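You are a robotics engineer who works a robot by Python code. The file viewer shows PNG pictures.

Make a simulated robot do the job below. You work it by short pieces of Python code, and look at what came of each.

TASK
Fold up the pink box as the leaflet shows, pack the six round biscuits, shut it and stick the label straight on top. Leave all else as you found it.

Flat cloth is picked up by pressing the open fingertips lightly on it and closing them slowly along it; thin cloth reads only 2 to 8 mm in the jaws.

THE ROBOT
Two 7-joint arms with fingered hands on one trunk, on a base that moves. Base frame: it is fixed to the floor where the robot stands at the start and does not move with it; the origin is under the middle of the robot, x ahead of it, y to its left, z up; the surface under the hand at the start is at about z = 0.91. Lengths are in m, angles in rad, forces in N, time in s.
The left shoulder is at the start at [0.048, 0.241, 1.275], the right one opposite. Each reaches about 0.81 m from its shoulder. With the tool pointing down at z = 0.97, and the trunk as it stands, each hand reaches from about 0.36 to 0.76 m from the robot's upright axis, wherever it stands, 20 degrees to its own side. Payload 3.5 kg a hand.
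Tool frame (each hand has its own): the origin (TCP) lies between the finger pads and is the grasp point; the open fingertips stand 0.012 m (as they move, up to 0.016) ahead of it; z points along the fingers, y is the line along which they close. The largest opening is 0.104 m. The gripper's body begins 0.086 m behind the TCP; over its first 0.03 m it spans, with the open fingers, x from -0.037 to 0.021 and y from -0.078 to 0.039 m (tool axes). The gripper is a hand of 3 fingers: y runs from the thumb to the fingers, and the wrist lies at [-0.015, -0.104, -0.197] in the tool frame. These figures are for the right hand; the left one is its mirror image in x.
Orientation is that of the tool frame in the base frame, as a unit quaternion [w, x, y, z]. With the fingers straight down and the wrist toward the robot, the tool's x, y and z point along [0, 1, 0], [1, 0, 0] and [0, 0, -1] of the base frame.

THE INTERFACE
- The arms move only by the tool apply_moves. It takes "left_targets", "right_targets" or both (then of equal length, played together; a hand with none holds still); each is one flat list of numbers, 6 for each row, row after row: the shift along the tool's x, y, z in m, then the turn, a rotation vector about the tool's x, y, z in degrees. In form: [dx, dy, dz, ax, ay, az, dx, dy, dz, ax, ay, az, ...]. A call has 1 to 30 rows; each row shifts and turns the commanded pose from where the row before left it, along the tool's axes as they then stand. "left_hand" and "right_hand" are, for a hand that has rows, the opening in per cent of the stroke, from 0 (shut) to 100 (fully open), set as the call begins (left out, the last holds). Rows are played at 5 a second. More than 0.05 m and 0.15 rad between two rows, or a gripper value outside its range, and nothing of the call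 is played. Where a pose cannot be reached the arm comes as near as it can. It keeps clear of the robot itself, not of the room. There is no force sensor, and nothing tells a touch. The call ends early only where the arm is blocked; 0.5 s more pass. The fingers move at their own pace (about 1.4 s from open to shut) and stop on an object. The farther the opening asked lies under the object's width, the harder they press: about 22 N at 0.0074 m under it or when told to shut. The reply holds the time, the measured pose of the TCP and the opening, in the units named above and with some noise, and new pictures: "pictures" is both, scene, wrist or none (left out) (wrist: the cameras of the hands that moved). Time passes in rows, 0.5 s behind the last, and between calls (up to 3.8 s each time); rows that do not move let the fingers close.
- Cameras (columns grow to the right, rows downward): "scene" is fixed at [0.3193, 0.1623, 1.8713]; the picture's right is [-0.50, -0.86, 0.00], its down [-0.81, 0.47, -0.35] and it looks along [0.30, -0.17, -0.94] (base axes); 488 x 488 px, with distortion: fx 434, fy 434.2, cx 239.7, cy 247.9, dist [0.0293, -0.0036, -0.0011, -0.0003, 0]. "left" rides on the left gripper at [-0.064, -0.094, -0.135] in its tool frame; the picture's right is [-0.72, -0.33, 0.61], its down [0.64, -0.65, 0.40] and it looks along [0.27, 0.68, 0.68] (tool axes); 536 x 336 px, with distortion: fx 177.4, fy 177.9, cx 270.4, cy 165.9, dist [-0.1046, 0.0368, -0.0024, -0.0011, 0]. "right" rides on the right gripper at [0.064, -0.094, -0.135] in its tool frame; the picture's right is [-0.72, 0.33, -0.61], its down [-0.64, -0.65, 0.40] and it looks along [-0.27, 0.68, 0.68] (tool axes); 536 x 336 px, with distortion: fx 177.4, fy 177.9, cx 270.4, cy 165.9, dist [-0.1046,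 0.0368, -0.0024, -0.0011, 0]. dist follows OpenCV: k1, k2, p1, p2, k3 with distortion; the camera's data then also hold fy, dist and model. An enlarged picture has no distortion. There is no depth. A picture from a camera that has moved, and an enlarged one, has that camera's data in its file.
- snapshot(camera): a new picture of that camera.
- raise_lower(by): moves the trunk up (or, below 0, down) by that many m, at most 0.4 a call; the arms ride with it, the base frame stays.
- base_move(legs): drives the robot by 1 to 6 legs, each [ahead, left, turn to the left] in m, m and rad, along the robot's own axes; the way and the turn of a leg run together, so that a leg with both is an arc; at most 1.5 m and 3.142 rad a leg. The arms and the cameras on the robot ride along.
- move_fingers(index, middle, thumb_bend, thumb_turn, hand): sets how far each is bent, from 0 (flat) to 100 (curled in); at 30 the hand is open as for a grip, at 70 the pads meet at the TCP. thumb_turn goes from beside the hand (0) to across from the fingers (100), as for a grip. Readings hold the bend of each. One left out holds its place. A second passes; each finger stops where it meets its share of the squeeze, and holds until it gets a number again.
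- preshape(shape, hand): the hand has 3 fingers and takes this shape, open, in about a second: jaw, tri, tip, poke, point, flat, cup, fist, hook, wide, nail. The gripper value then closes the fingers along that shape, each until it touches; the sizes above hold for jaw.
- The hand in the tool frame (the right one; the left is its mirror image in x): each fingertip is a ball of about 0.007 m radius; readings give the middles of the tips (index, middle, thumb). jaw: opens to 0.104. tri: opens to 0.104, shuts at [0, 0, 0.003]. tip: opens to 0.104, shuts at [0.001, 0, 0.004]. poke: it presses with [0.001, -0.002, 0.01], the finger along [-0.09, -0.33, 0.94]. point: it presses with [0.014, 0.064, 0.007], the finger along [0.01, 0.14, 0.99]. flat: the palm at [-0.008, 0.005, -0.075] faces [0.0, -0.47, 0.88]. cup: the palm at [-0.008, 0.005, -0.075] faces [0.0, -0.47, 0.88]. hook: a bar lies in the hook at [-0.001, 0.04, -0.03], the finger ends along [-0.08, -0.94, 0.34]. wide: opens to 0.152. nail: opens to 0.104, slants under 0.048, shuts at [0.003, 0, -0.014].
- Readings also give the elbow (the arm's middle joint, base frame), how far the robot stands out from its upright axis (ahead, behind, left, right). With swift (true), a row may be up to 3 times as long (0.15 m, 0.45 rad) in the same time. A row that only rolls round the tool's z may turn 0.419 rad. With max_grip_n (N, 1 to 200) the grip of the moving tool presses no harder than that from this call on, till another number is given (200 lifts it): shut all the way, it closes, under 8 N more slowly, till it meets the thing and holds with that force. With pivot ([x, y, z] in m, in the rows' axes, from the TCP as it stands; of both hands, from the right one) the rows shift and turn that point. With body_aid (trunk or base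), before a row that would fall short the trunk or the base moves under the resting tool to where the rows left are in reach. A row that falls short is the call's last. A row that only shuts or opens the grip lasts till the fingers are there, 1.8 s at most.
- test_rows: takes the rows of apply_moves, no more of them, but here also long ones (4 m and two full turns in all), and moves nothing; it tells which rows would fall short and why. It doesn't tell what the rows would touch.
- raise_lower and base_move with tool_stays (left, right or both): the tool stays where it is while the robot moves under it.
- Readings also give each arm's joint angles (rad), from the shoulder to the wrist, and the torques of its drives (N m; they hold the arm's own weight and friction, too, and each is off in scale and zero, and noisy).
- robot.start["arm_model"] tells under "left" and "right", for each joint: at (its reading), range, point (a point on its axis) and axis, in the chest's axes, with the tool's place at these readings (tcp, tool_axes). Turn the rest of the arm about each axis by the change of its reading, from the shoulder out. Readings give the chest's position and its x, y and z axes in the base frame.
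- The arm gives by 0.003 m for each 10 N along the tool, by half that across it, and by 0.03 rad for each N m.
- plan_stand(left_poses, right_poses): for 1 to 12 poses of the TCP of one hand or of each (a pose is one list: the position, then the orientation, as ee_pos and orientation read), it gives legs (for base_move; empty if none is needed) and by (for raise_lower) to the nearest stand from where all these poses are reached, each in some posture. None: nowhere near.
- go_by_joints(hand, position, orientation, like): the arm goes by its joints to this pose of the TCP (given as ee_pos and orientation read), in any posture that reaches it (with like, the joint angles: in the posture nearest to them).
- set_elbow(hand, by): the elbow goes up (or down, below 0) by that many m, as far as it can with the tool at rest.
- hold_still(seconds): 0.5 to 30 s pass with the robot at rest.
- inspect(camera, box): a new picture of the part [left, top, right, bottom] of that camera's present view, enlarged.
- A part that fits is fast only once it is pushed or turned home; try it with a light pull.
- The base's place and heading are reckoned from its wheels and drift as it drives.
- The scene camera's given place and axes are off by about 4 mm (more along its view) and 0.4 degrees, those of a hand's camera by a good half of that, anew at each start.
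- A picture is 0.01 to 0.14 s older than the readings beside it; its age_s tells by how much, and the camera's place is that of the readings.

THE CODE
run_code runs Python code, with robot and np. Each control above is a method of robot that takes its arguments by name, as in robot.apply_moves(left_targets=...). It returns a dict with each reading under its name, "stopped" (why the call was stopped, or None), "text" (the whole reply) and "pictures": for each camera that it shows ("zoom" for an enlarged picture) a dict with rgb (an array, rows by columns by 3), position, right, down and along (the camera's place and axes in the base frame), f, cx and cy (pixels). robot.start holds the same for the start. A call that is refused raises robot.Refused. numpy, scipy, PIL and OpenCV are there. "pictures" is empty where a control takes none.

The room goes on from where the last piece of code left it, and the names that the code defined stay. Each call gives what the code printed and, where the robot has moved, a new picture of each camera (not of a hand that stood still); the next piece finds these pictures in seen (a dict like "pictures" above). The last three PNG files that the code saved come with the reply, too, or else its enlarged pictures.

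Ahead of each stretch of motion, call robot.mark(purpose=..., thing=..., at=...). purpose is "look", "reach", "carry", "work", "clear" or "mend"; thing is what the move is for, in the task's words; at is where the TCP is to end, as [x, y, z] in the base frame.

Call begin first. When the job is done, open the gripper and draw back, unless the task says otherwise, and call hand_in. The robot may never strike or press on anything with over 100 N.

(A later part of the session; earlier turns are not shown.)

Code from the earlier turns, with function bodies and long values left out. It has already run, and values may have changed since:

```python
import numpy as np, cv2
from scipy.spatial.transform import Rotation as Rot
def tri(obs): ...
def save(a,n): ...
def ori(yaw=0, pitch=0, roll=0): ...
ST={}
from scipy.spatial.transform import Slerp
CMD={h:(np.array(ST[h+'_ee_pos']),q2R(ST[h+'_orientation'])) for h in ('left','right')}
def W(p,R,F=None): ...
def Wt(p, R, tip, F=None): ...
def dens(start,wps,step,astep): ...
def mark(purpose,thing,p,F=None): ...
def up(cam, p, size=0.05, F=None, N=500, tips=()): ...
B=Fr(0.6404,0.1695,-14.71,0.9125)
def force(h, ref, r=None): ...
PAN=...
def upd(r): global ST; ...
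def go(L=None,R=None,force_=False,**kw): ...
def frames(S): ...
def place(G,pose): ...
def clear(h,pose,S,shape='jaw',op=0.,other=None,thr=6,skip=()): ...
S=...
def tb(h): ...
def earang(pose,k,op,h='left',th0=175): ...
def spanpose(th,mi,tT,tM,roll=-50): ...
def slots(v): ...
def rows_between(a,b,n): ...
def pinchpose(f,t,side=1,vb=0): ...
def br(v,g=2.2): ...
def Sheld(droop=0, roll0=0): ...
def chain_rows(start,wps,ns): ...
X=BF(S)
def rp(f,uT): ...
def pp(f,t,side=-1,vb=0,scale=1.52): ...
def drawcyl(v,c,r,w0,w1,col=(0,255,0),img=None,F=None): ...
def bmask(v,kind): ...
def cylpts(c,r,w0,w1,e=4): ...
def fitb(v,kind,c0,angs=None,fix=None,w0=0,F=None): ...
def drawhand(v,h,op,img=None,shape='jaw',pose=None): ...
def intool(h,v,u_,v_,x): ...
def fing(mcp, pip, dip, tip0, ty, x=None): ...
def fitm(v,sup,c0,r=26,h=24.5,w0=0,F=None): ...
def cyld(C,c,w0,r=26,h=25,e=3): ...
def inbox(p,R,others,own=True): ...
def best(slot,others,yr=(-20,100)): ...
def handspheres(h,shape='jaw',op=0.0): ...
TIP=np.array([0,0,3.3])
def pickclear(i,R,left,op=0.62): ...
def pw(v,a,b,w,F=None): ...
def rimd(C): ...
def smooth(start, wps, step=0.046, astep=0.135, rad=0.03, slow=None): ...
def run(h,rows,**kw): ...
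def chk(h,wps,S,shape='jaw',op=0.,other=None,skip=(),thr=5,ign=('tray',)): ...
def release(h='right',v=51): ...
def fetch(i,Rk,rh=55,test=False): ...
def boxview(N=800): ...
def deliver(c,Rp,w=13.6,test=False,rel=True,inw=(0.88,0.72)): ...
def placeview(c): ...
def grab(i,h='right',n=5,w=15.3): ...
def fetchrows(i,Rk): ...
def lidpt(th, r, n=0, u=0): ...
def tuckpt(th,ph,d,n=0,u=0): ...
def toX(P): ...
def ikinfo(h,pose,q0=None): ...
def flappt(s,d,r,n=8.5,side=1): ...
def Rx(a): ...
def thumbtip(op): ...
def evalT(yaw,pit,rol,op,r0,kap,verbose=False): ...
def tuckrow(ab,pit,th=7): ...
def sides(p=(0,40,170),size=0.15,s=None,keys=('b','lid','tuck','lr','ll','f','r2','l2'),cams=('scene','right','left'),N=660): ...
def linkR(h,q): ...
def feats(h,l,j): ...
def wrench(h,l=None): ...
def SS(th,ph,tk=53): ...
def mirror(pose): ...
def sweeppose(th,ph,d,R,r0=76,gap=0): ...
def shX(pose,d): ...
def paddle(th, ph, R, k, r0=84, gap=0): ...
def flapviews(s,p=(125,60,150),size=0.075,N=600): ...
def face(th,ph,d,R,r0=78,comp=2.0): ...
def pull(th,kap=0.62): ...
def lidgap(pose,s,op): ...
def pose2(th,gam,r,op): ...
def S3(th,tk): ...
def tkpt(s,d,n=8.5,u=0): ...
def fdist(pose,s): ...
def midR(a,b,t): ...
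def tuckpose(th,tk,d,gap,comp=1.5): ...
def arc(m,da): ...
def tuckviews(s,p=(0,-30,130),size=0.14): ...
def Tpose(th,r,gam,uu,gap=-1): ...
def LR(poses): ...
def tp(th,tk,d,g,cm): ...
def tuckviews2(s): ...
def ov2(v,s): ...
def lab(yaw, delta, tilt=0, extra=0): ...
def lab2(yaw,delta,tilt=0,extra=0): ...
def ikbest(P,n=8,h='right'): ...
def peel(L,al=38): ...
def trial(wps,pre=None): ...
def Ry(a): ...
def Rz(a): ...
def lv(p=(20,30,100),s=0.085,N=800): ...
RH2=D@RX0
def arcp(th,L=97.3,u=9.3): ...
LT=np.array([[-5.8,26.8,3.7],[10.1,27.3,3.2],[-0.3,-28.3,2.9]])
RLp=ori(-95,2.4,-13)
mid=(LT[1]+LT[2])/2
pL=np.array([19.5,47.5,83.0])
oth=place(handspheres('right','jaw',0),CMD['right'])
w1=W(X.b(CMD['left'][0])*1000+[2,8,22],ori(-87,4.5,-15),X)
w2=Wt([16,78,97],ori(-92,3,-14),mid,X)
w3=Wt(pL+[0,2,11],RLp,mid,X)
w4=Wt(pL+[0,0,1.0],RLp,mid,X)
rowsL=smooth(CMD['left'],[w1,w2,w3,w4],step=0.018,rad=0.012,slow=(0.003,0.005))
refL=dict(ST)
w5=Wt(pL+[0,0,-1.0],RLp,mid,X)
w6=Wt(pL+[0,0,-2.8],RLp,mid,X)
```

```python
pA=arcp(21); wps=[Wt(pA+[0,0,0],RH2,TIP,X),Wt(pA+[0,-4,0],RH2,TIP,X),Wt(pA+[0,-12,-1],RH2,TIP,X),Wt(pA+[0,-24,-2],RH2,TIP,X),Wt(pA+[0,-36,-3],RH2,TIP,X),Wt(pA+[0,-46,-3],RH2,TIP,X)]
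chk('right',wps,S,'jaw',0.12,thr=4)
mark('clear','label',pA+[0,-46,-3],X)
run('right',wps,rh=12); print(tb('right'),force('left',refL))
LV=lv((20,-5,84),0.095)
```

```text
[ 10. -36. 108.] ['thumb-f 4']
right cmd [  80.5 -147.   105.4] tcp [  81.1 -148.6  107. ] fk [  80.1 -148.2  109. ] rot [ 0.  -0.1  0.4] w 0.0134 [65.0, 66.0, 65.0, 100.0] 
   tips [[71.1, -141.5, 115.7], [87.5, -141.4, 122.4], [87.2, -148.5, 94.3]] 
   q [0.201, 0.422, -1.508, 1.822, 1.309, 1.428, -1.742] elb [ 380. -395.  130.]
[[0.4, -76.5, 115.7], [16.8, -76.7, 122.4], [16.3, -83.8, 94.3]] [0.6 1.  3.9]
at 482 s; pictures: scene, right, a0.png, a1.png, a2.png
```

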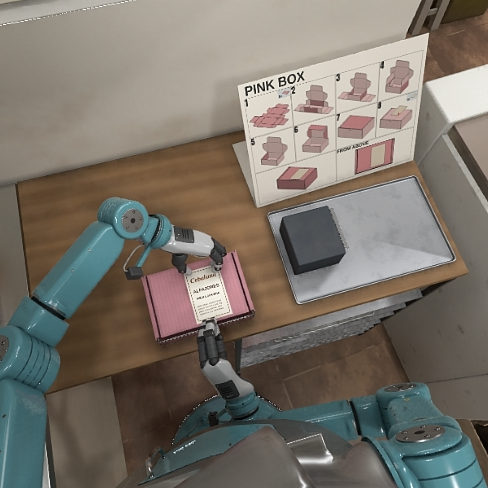

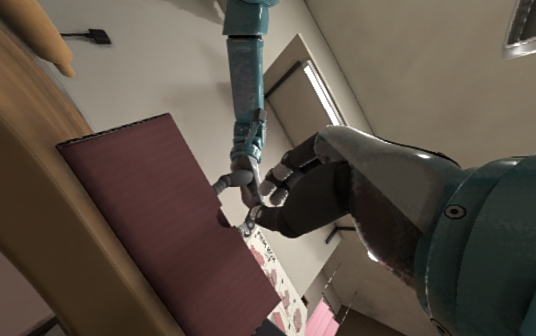

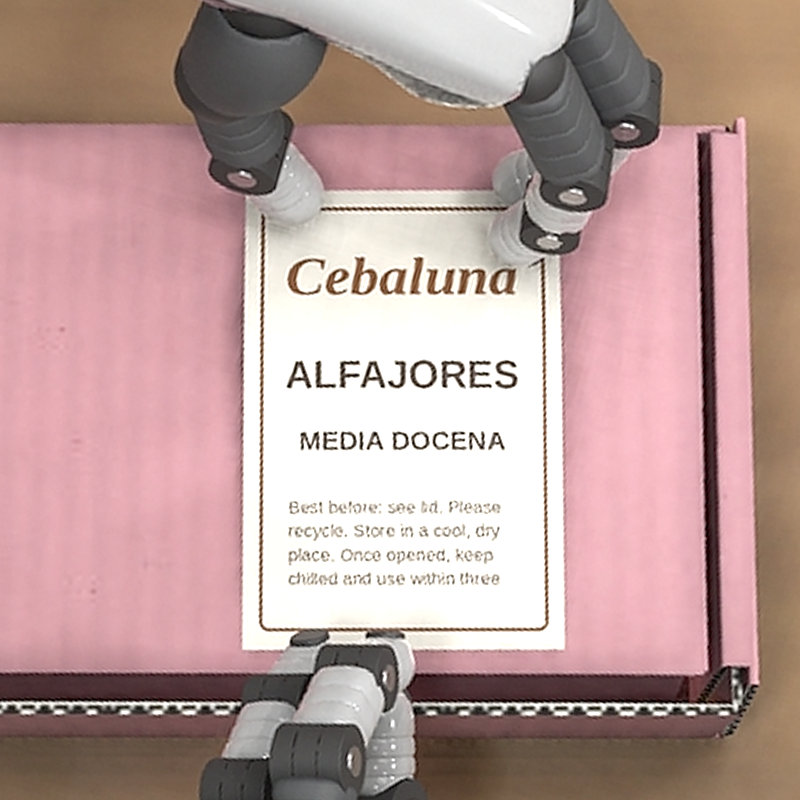

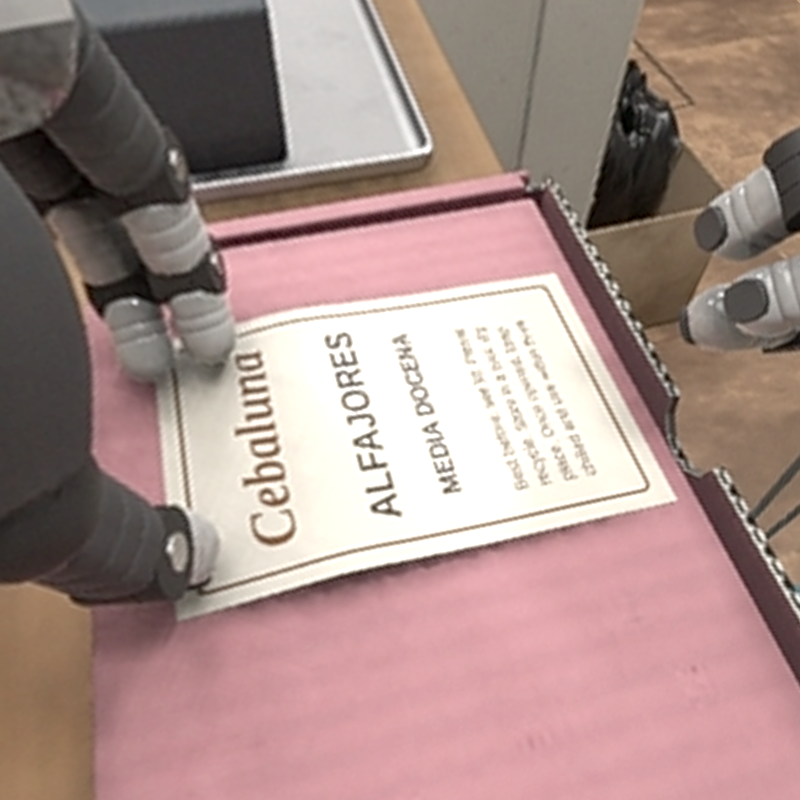

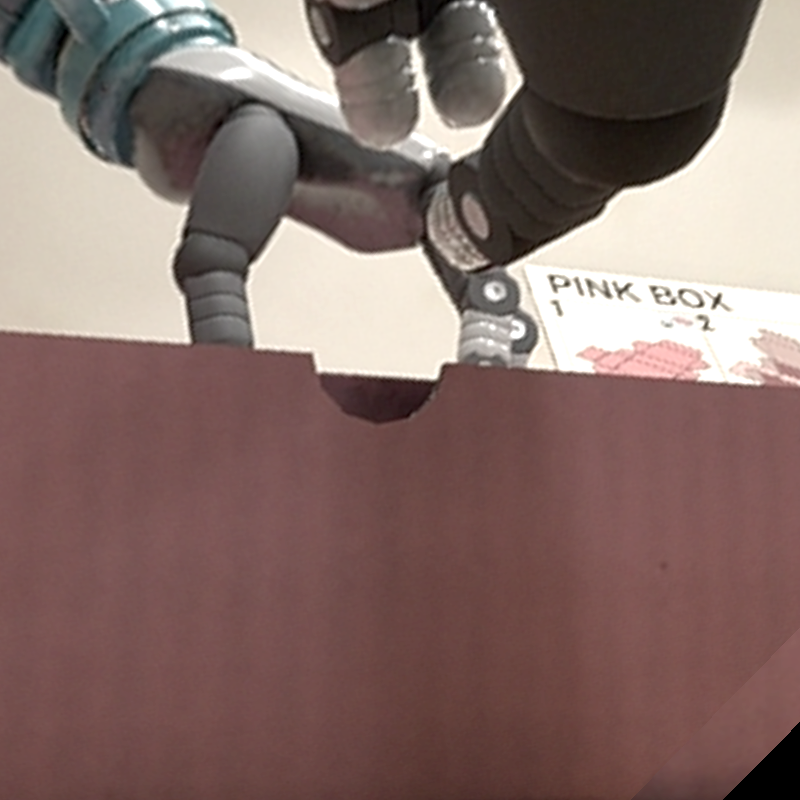

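```python
a,b,c=LV
print('far',pw(a,247,190,76,X),pw(a,400,190,76,X),'near',pw(a,243,650,74,X),pw(a,566,650,74,X),'back',pw(a,100,124,76,X),pw(a,400,125,76,X),pw(a,680,126,76,X),'lid front',pw(a,100,672,73.5,X),pw(a,650,674,73.5,X),'right',pw(a,746,140,76,X),pw(a,758,660,76,X))
for k,o in dict(NL=[(a,243,650),(b,678,501)],NR=[(a,566,650),(b,556,273)],FL=[(a,247,190),(b,177,621)],lidFR=[(a,708,674),(b,533,198)]).items():
    P,r=tri(o); print(k,np.round(X.b(P)*1000,1),r)
upd(robot.hold_still(seconds=0.5)) if False else None
print(tb('left'))
v=up('left',(20,30,78),0.045,X,N=800); save(br(v,1.0),'a0.png')
v=up('scene',(20,40,78),0.05,X,N=800); save(br(v,1.0),'a1.png')
```

```text
far [-17.2  50.1  76. ] [20.  50.1 76. ] near [-17.  -63.4  74. ] [ 59.2 -63.4  74. ] back [-53.3  67.1  76. ] [20.  66.8 76. ] [88.5 66.6 76. ] lid front [-50.7 -68.6  73.5] [ 79.  -69.1  73.5] right [104.5  63.   76. ] [104.3 -66.2  76. ]
NL [-16.8 -62.9  72.3] [0.0004, 0.0004]
NR [ 59.6 -62.8  73.2] [0.0006, 0.0006]
FL [-17.   51.7  74.5] [0.001, 0.001]
lidFR [ 93.1 -68.4  72.8] [0.0007, 0.0007]
[[46.4, 35.2, 85.2], [48.9, 52.2, 80.1], [-7.5, 46.9, 84.0]]
at 482 s; pictures: a0.png, a1.png
```

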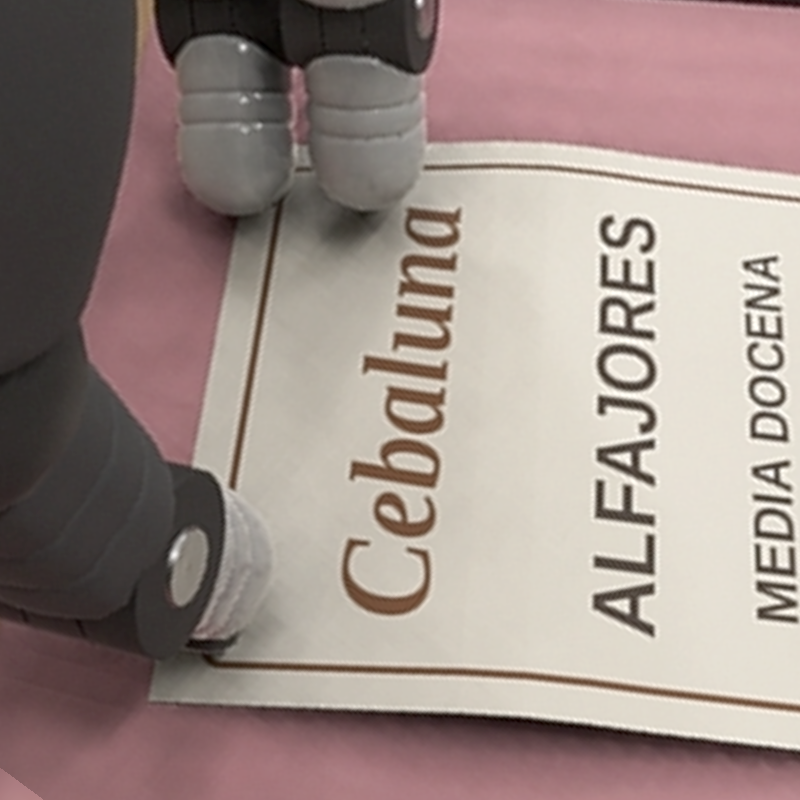

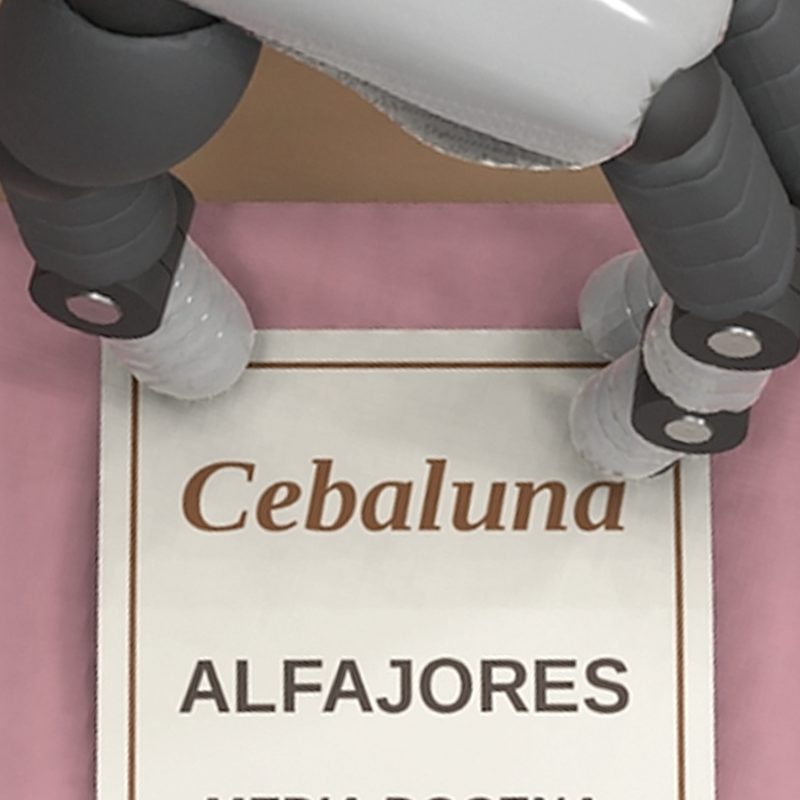

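```python
pc,Rc=CMD['left']; th0=X.b(pc+Rc@LT[2]/1000)*1000; print(th0)
R1=ori(-95,1.6,6)
print(np.round((LT-LT[2])@R1.T,1))
wps=[Wt(th0+[0,-2.3*k/3,0],Rot.from_matrix(RLp).as_matrix() if k==0 else Slerp([0,1],Rot.from_matrix([RLp,R1]))(k/3).as_matrix(),LT[2],X) for k in (1,2,3)]
wps+=[Wt(th0+[0,-2.3+d,0],R1,LT[2],X) for d in (2.8,5.6)]
oth=place(handspheres('right','jaw',0.12),CMD['right'])
print([c_ for c_ in clear('left',wps[-1],S,'jaw',0.39,other=oth,thr=10) if 'lid' not in c_])
mark('mend','label',th0+[27,3,0],X)
run('left',wps); print(tb('left'),force('left',refL))
LV=lv((20,-5,84),0.095)
```

```text
[-8.6635 44.9118 80.3506]
[[ 54.4 -10.2   0.2]
 [ 56.2   5.5   2.3]
 [  0.    0.    0. ]]
['middle-b 7']
left cmd [ 88.  -18.9  84.1] tcp [ 90.1 -20.8  87.1] fk [ 90.  -20.7  88. ] rot [ 0.1  0.3 -0. ] w 0.0404 [55.0, 55.0, 54.0, 99.0] 
   tips [[116.4, -28.0, 83.2], [118.4, -10.2, 83.9], [61.7, -20.6, 83.8]] 
   q [1.161, 0.29, -1.344, 1.452, 1.417, -0.979, -0.651] elb [-257. -165.  287.]
[[47.6, 36.2, 83.2], [50.0, 53.9, 83.9], [-6.9, 44.5, 83.8]] [-1.  -3.5  4.4]
at 484 s; pictures: scene, left, a0.png, a1.png, a2.png
```

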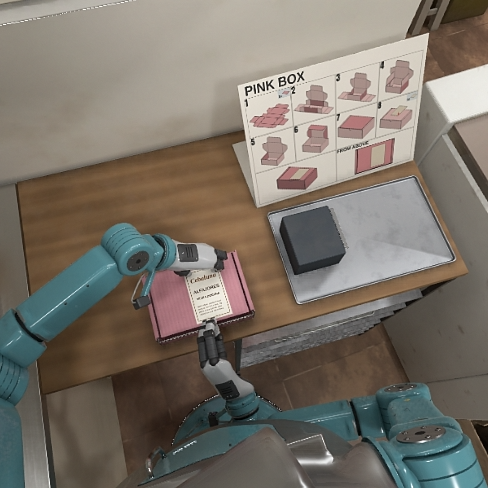

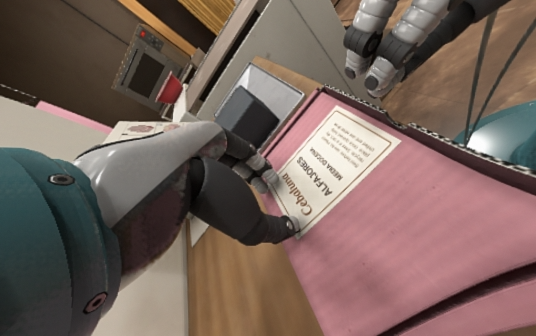

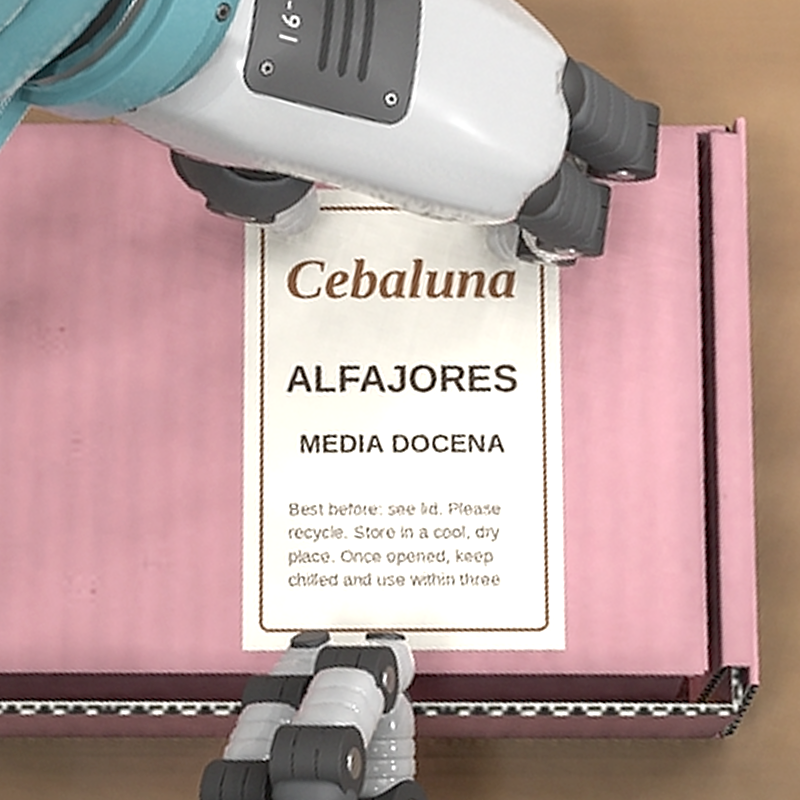

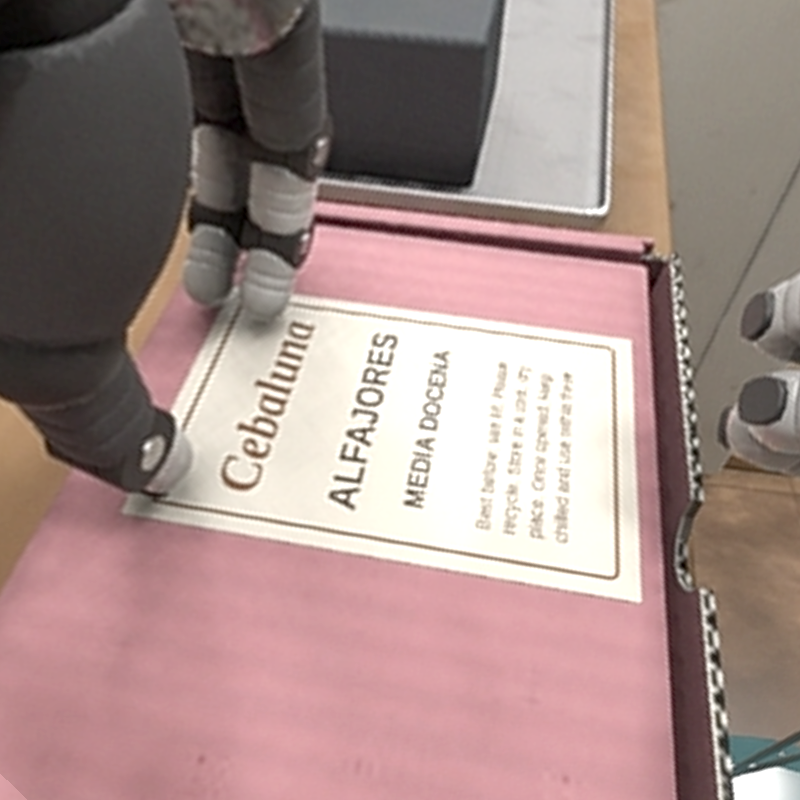

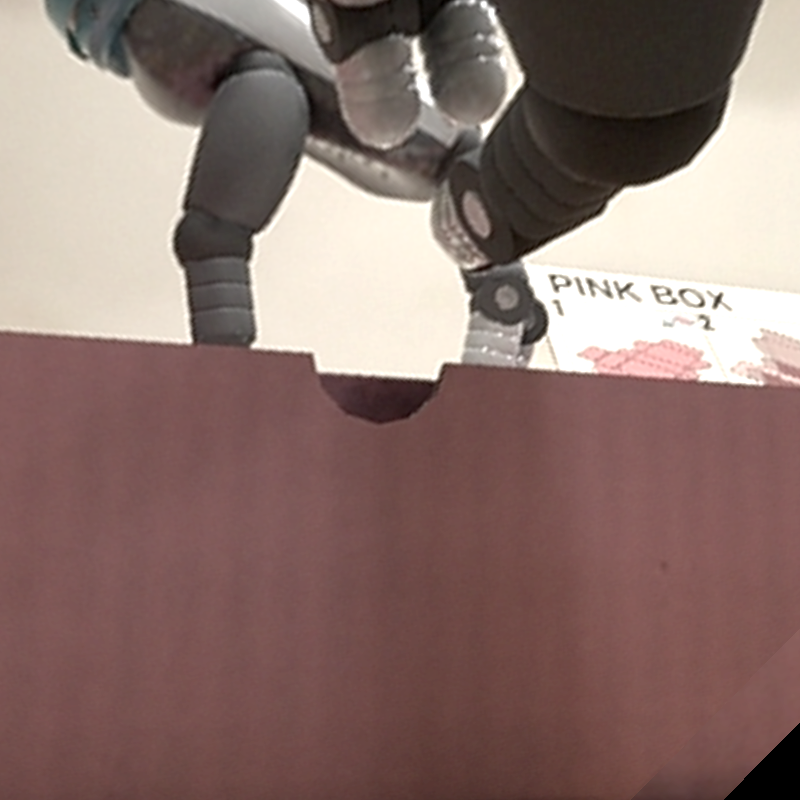

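```python
print({k:PAN[k][3] for k in ('tuck','lr','lid','f')})
pc,Rc=CMD['right']; pR=X.b(pc+Rc@TIP/1000)*1000; print(pR, tb('right'), ST['right_fingertips'])
RT=np.array(ST['right_fingertips'])*1000
for D_ in (np.eye(3),Ry(10),Ry(18)@Rx(-5),Ry(18)@Rx(-12)):
    R=D_@RH2; T=RT@R.T; print(np.round(T-T[1],1).tolist())
    w_=Wt([36,-87,56],R,RT[1],X); print(trial([w_])[1],clear('right',w_,S,'jaw',0.12,thr=10))
Fm=frames(S); print([np.round(X.b(B.w((Fm['f']@np.array([0,b_,n_,1.]))[:3]/1000))*1000,1) for b_ in (0,55,72) for n_ in (-1.5,1.5)])
```

```text
{'tuck': [(-87.5, 277), (87.5, 277), (87.5, 322), (81, 337), (66, 343), (-66, 343), (-81, 337), (-87.5, 322)], 'lr': [(92.5, 145), (105, 147), (120, 155), (138, 172), (156, 202), (156, 247), (92.5, 270)], 'lid': [(-92.5, 142), (92.5, 142), (92.5, 277), (-92.5, 277)], 'f': [(-100.5, -69.5), (100.5, -69.5), (100.5, -142), (11, -142), (0, -131), (-11, -142), (-100.5, -142)]}
[ 10.1112 -78.9594 104.7784] [[0.4, -77.0, 116.9], [16.9, -77.1, 122.5], [16.4, -84.2, 94.4]] [[0.006, 0.014, 0.0038], [-0.0114, 0.0134, 0.0047], [-0.001, -0.0137, 0.0032]]
[[-16.5, 0.2, -5.6], [0.0, 0.0, 0.0], [-0.5, -7.2, -28.2]]
every row is in reach ['index-f 3', 'index-tuck 9', 'middle-f 3', 'middle-tuck 10']
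[[-17.2, 0.2, -2.7], [0.0, 0.0, 0.0], [-5.4, -7.2, -27.6]]
every row is in reach ['index-f 3', 'index-tuck 9', 'middle-f 3', 'middle-tuck 10']
[[-17.4, -0.3, -0.2], [0.0, 0.0, 0.0], [-9.0, -9.6, -25.9]]
every row is in reach ['index-f 3', 'index-tuck 10', 'middle-f 3', 'middle-tuck 10']
[[-17.4, -1.0, -0.2], [0.0, 0.0, 0.0], [-8.6, -12.9, -24.6]]
every row is in reach ['index-f 4', 'middle-f 3', 'middle-tuck 9']
[array([  0. , -65.6, -68.6]), array([  0. , -62.6, -68.4]), array([  -0. ,  -60.4, -123.4]), array([  -0. ,  -57.4, -123.1]), array([   0. ,  -58.7, -140.3]), array([   0. ,  -55.7, -140. ])]
at 484 s; pictures: scene
```

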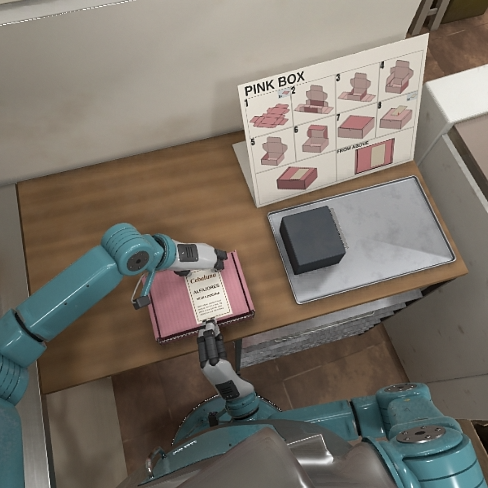

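```python
RB=Ry(10)@RH2
wps=[Wt([22,-95,106],Ry(3)@RH2,RT[1],X),Wt([31,-95,62],RB,RT[1],X),Wt([32,-83.3,53],RB,RT[1],X)]
rows=smooth(CMD['right'],wps,step=0.022,rad=0.012,slow=(0.003,0.006)); print(len(rows))
for w_ in dens(CMD['right'],rows,0.005,0.1):
    c_=clear('right',w_,S,'jaw',0.12,thr=3)
    if c_: print(np.round(X.b(w_[0])*1000),c_)
mark('reach','pink box',[25,-87,40],X)
run('right',rows); print(tb('right')); refR=dict(ST)
LV=lv((20,-25,70),0.11)
```

```text
6
[ 23. -93.  41.] ['index-f 1', 'middle-f 1']
[ 23. -90.  39.] ['index-f -1', 'middle-f -1']
right cmd [  93.8 -155.    39. ] tcp [  93.  -155.7   42.2] fk [  92.4 -155.    41.6] rot [-0.1 -0.2  0.2] w 0.0137 [66.0, 66.0, 65.0, 100.0] 
   tips [[84.9, -149.2, 51.9], [102.0, -148.4, 56.3], [96.8, -155.8, 28.6]] 
   q [0.169, 0.347, -1.524, 1.51, 1.274, 1.587, -1.363] elb [ 358. -402.  122.]
[[14.0, -84.4, 51.9], [31.1, -84.0, 56.3], [25.8, -91.2, 28.6]]
at 486 s; pictures: scene, right, a0.png, a1.png, a2.png
```

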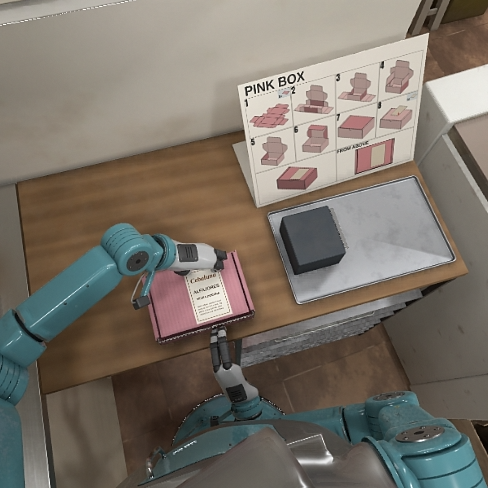

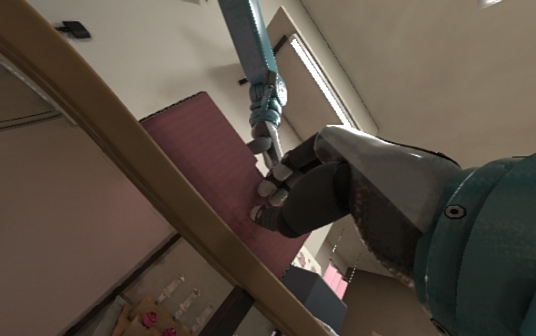

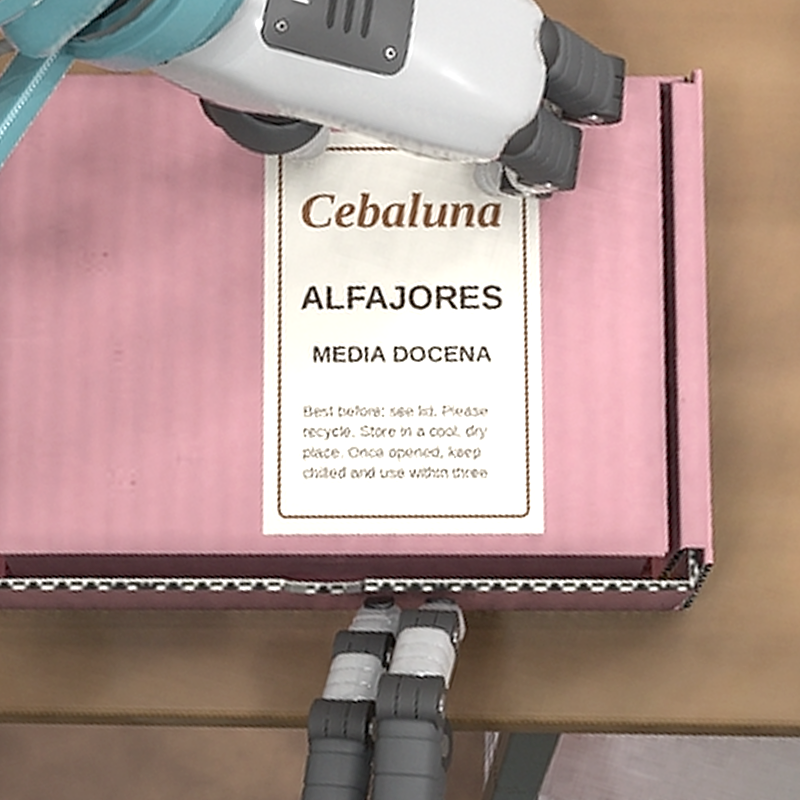

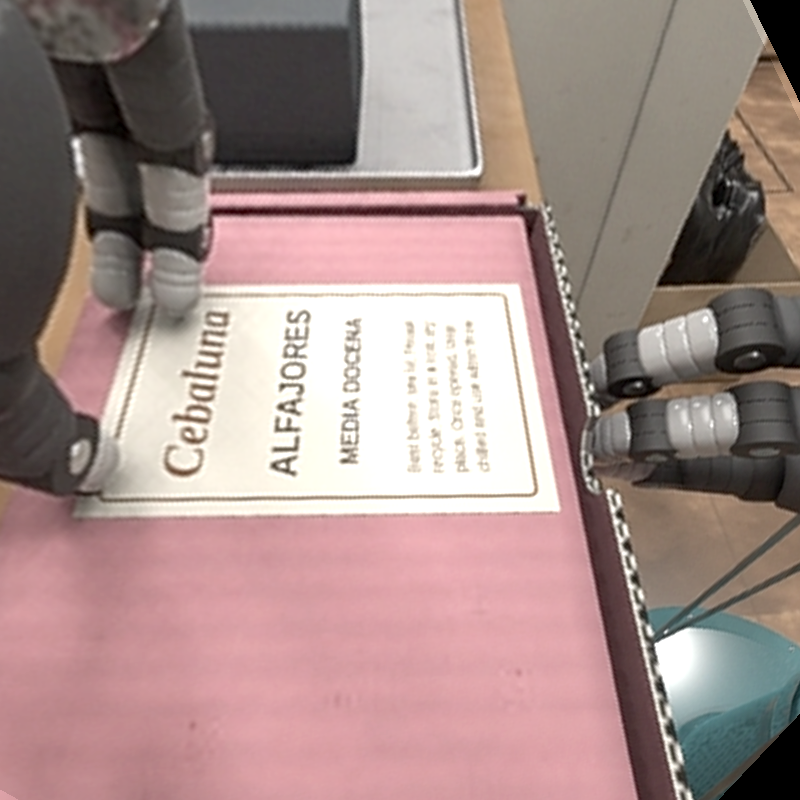

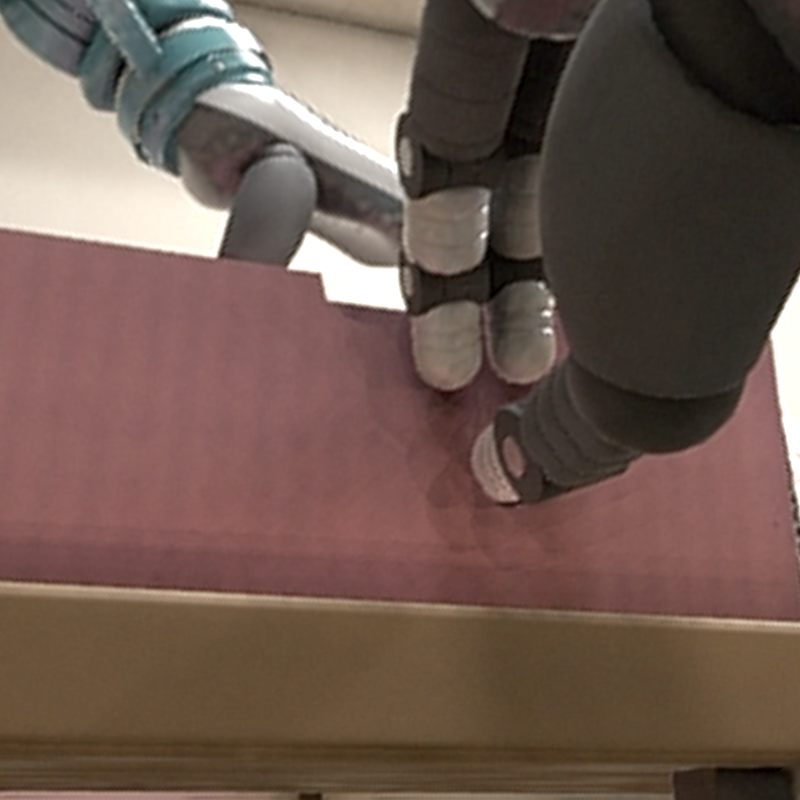

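```python
pc,Rc=CMD['left']; th1=X.b(pc+Rc@LT[2]/1000)*1000; print(th1)
def stroke(v,w,u=-8.5,step=0.007):
    rows=smooth(CMD['left'],[Wt([u,v,w],R1,LT[2],X)],step=step); run('left',rows); print(tb('left'),'FL',force('left',refL),'FR',force('right',refR))
mark('work','label',[20,15,84],X)
stroke(14,79.7)
LV=lv((20,-15,70),0.11)
```

```text
[-8.6635 48.2118 80.3506]
left cmd [ 88.8 -53.1  83.4] tcp [ 90.5 -53.   85. ] fk [ 89.2 -52.2  86.8] rot [ 0.3  0.1 -0.2] w 0.0396 [55.0, 55.0, 55.0, 100.0] 
   tips [[116.8, -60.2, 81.2], [118.8, -42.4, 82.0], [62.5, -50.2, 81.1]] 
   q [1.136, 0.34, -1.365, 1.613, 1.33, -0.969, -0.52] elb [-271. -170.  281.]
[[47.4, 4.0, 81.2], [49.8, 21.7, 82.0], [-6.6, 15.0, 81.1]] FL [-1.8  0.2  4.7] FR [-0.1 -0.2 -0. ]
at 487 s; pictures: scene, left, a0.png, a1.png, a2.png
```

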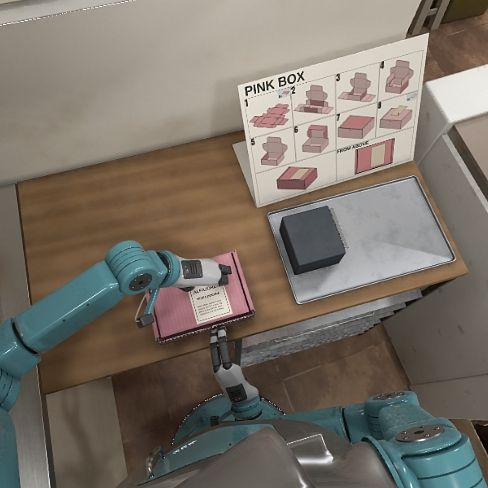

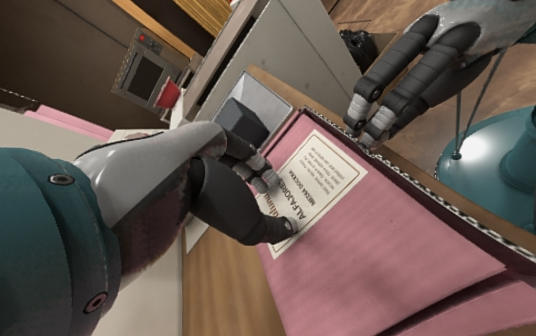

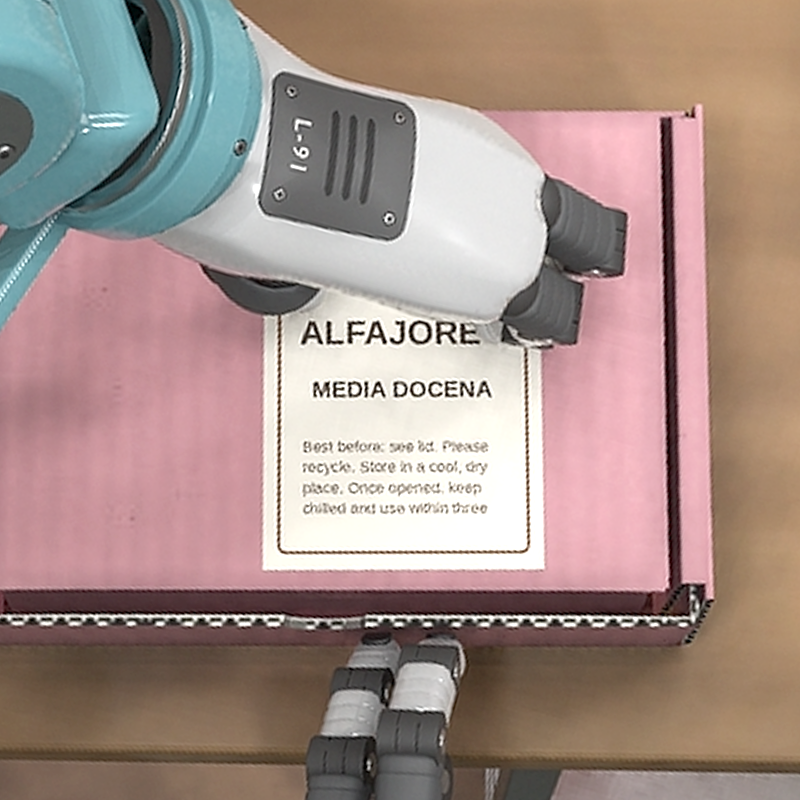

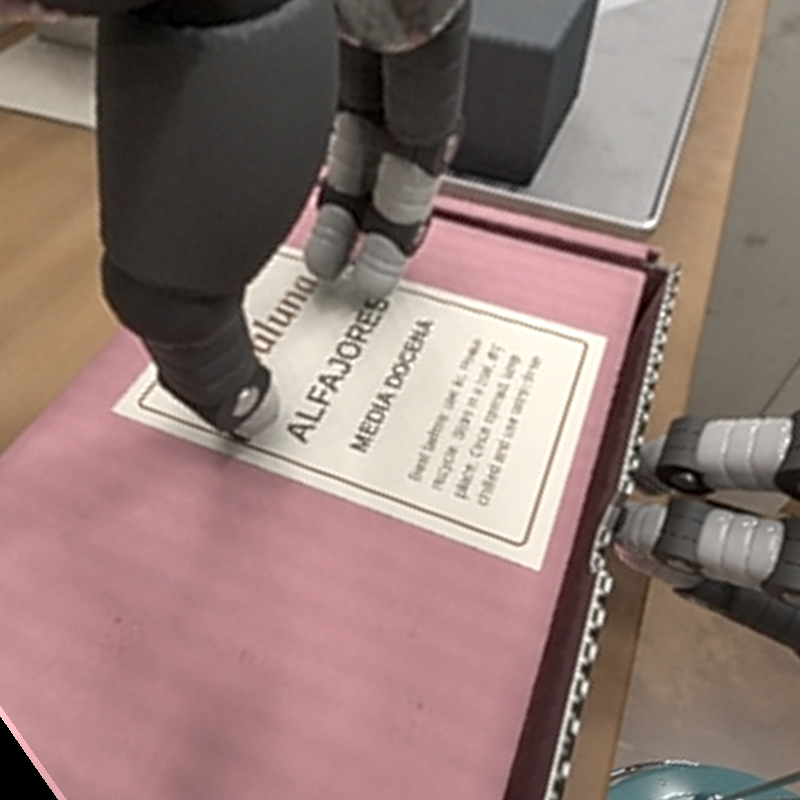

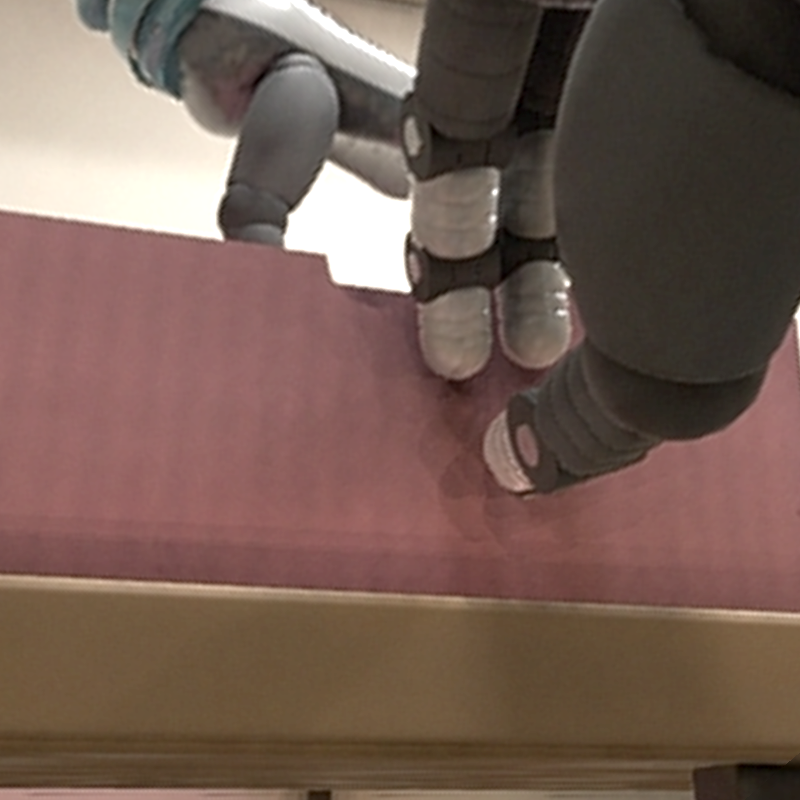

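```python
mark('work','label',[20,-52,82],X)
stroke(-52,78.2,step=0.008)
LV=lv((20,-15,70),0.11)
```

```text
left cmd [  89.9 -119.1   81.9] tcp [  89.5 -120.6   83.5] fk [  89.  -121.5   84.1] rot [ 0.1  0.2 -0. ] w 0.0397 [55.0, 55.0, 55.0, 100.0] 
   tips [[115.7, -127.9, 79.7], [117.8, -110.0, 80.4], [62.9, -118.1, 79.6]] 
   q [1.087, 0.408, -1.421, 1.887, 1.143, -0.97, -0.265] elb [-291. -184.  267.]
[[45.2, -63.7, 79.7], [47.6, -45.9, 80.4], [-7.5, -53.0, 79.6]] FL [-4.  -1.8  3.1] FR [ 0.2 -0.4 -0.6]
at 489 s; pictures: scene, left, a0.png, a1.png, a2.png
```

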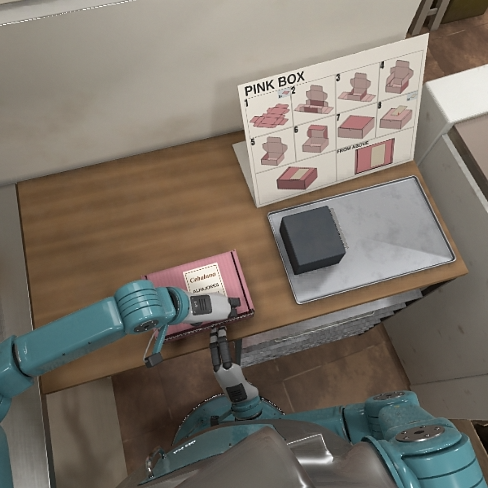

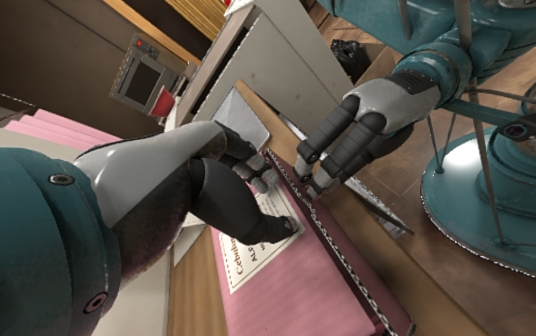

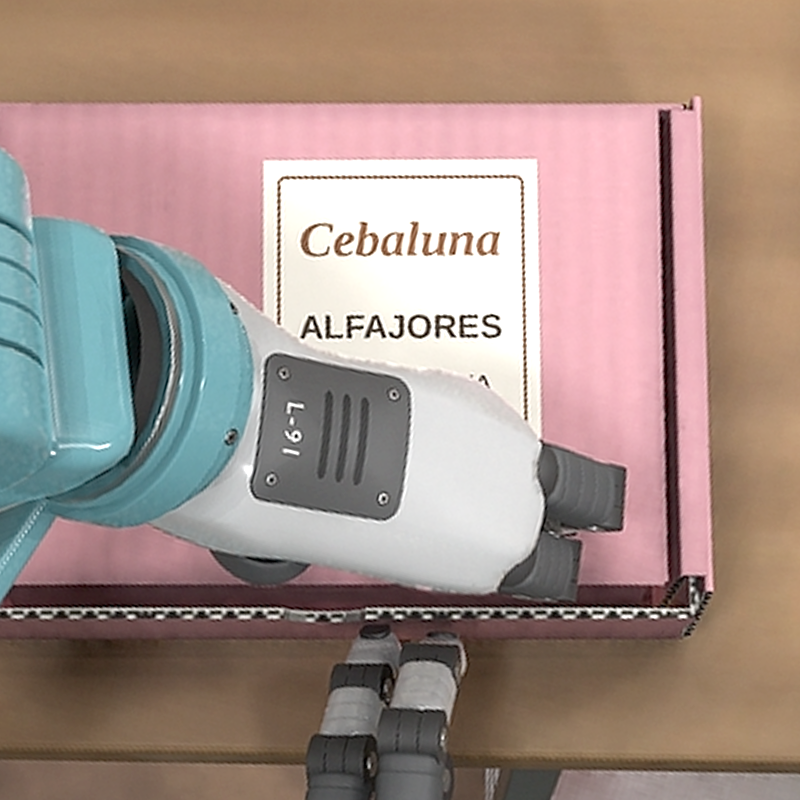

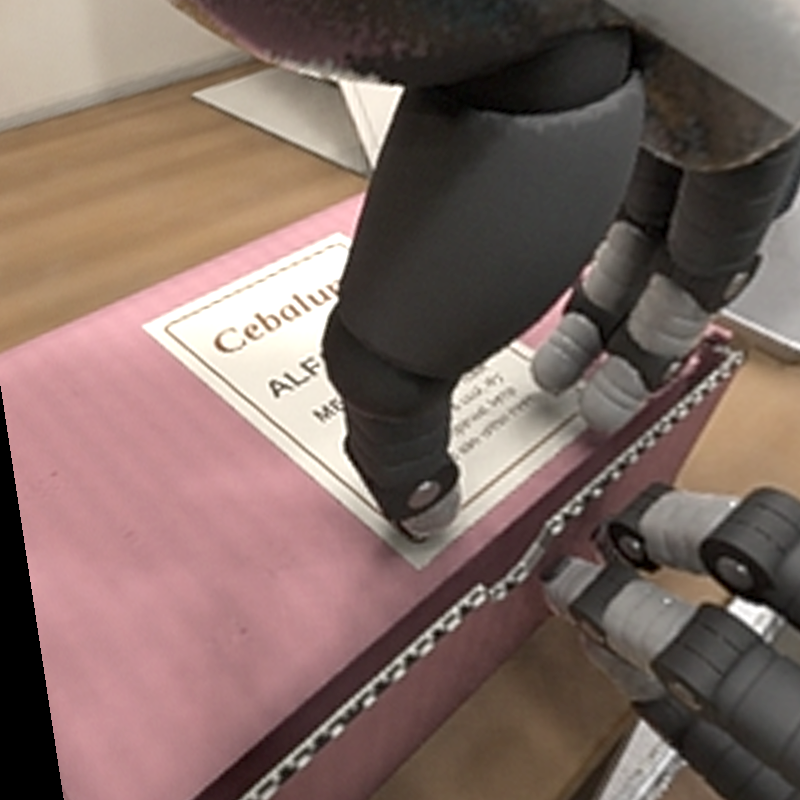

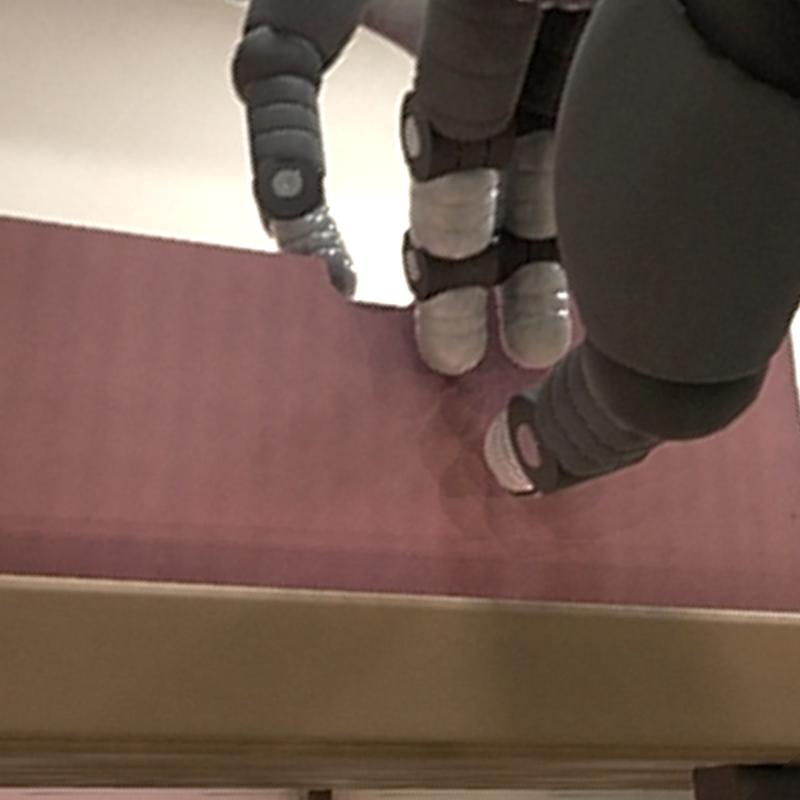

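```python
refL2=dict(ST)
mark('work','label',[20,-47,79],X)
run('left',[Wt([-8,-49.5,76.6],R1,LT[2],X),Wt([-8,-47,75.0],R1,LT[2],X),Wt([-8,-47,73.8],R1,LT[2],X)])
print(tb('left'),'dF',force('left',refL2),'FL',force('left',refL),'FR',force('right',refR))
LV=lv((20,-15,70),0.11)
```

```text
left cmd [  90.4 -114.1   77.5] tcp [  90.4 -116.3   82.2] fk [  89.9 -116.4   82.9] rot [-0.1  0.3  0.1] w 0.0403 [55.0, 55.0, 55.0, 100.0] 
   tips [[116.7, -123.4, 78.4], [118.7, -105.6, 79.0], [61.7, -116.0, 78.1]] 
   q [1.091, 0.4, -1.419, 1.861, 1.157, -0.97, -0.281] elb [-288. -183.  271.]
[[46.2, -59.3, 78.4], [48.5, -41.5, 79.0], [-8.6, -50.8, 78.1]] dF [-0.  -3.1  7. ] FL [-4.  -4.9 10.1] FR [-0.1  2.1  0.2]
at 491 s; pictures: scene, left, a0.png, a1.png, a2.png
```

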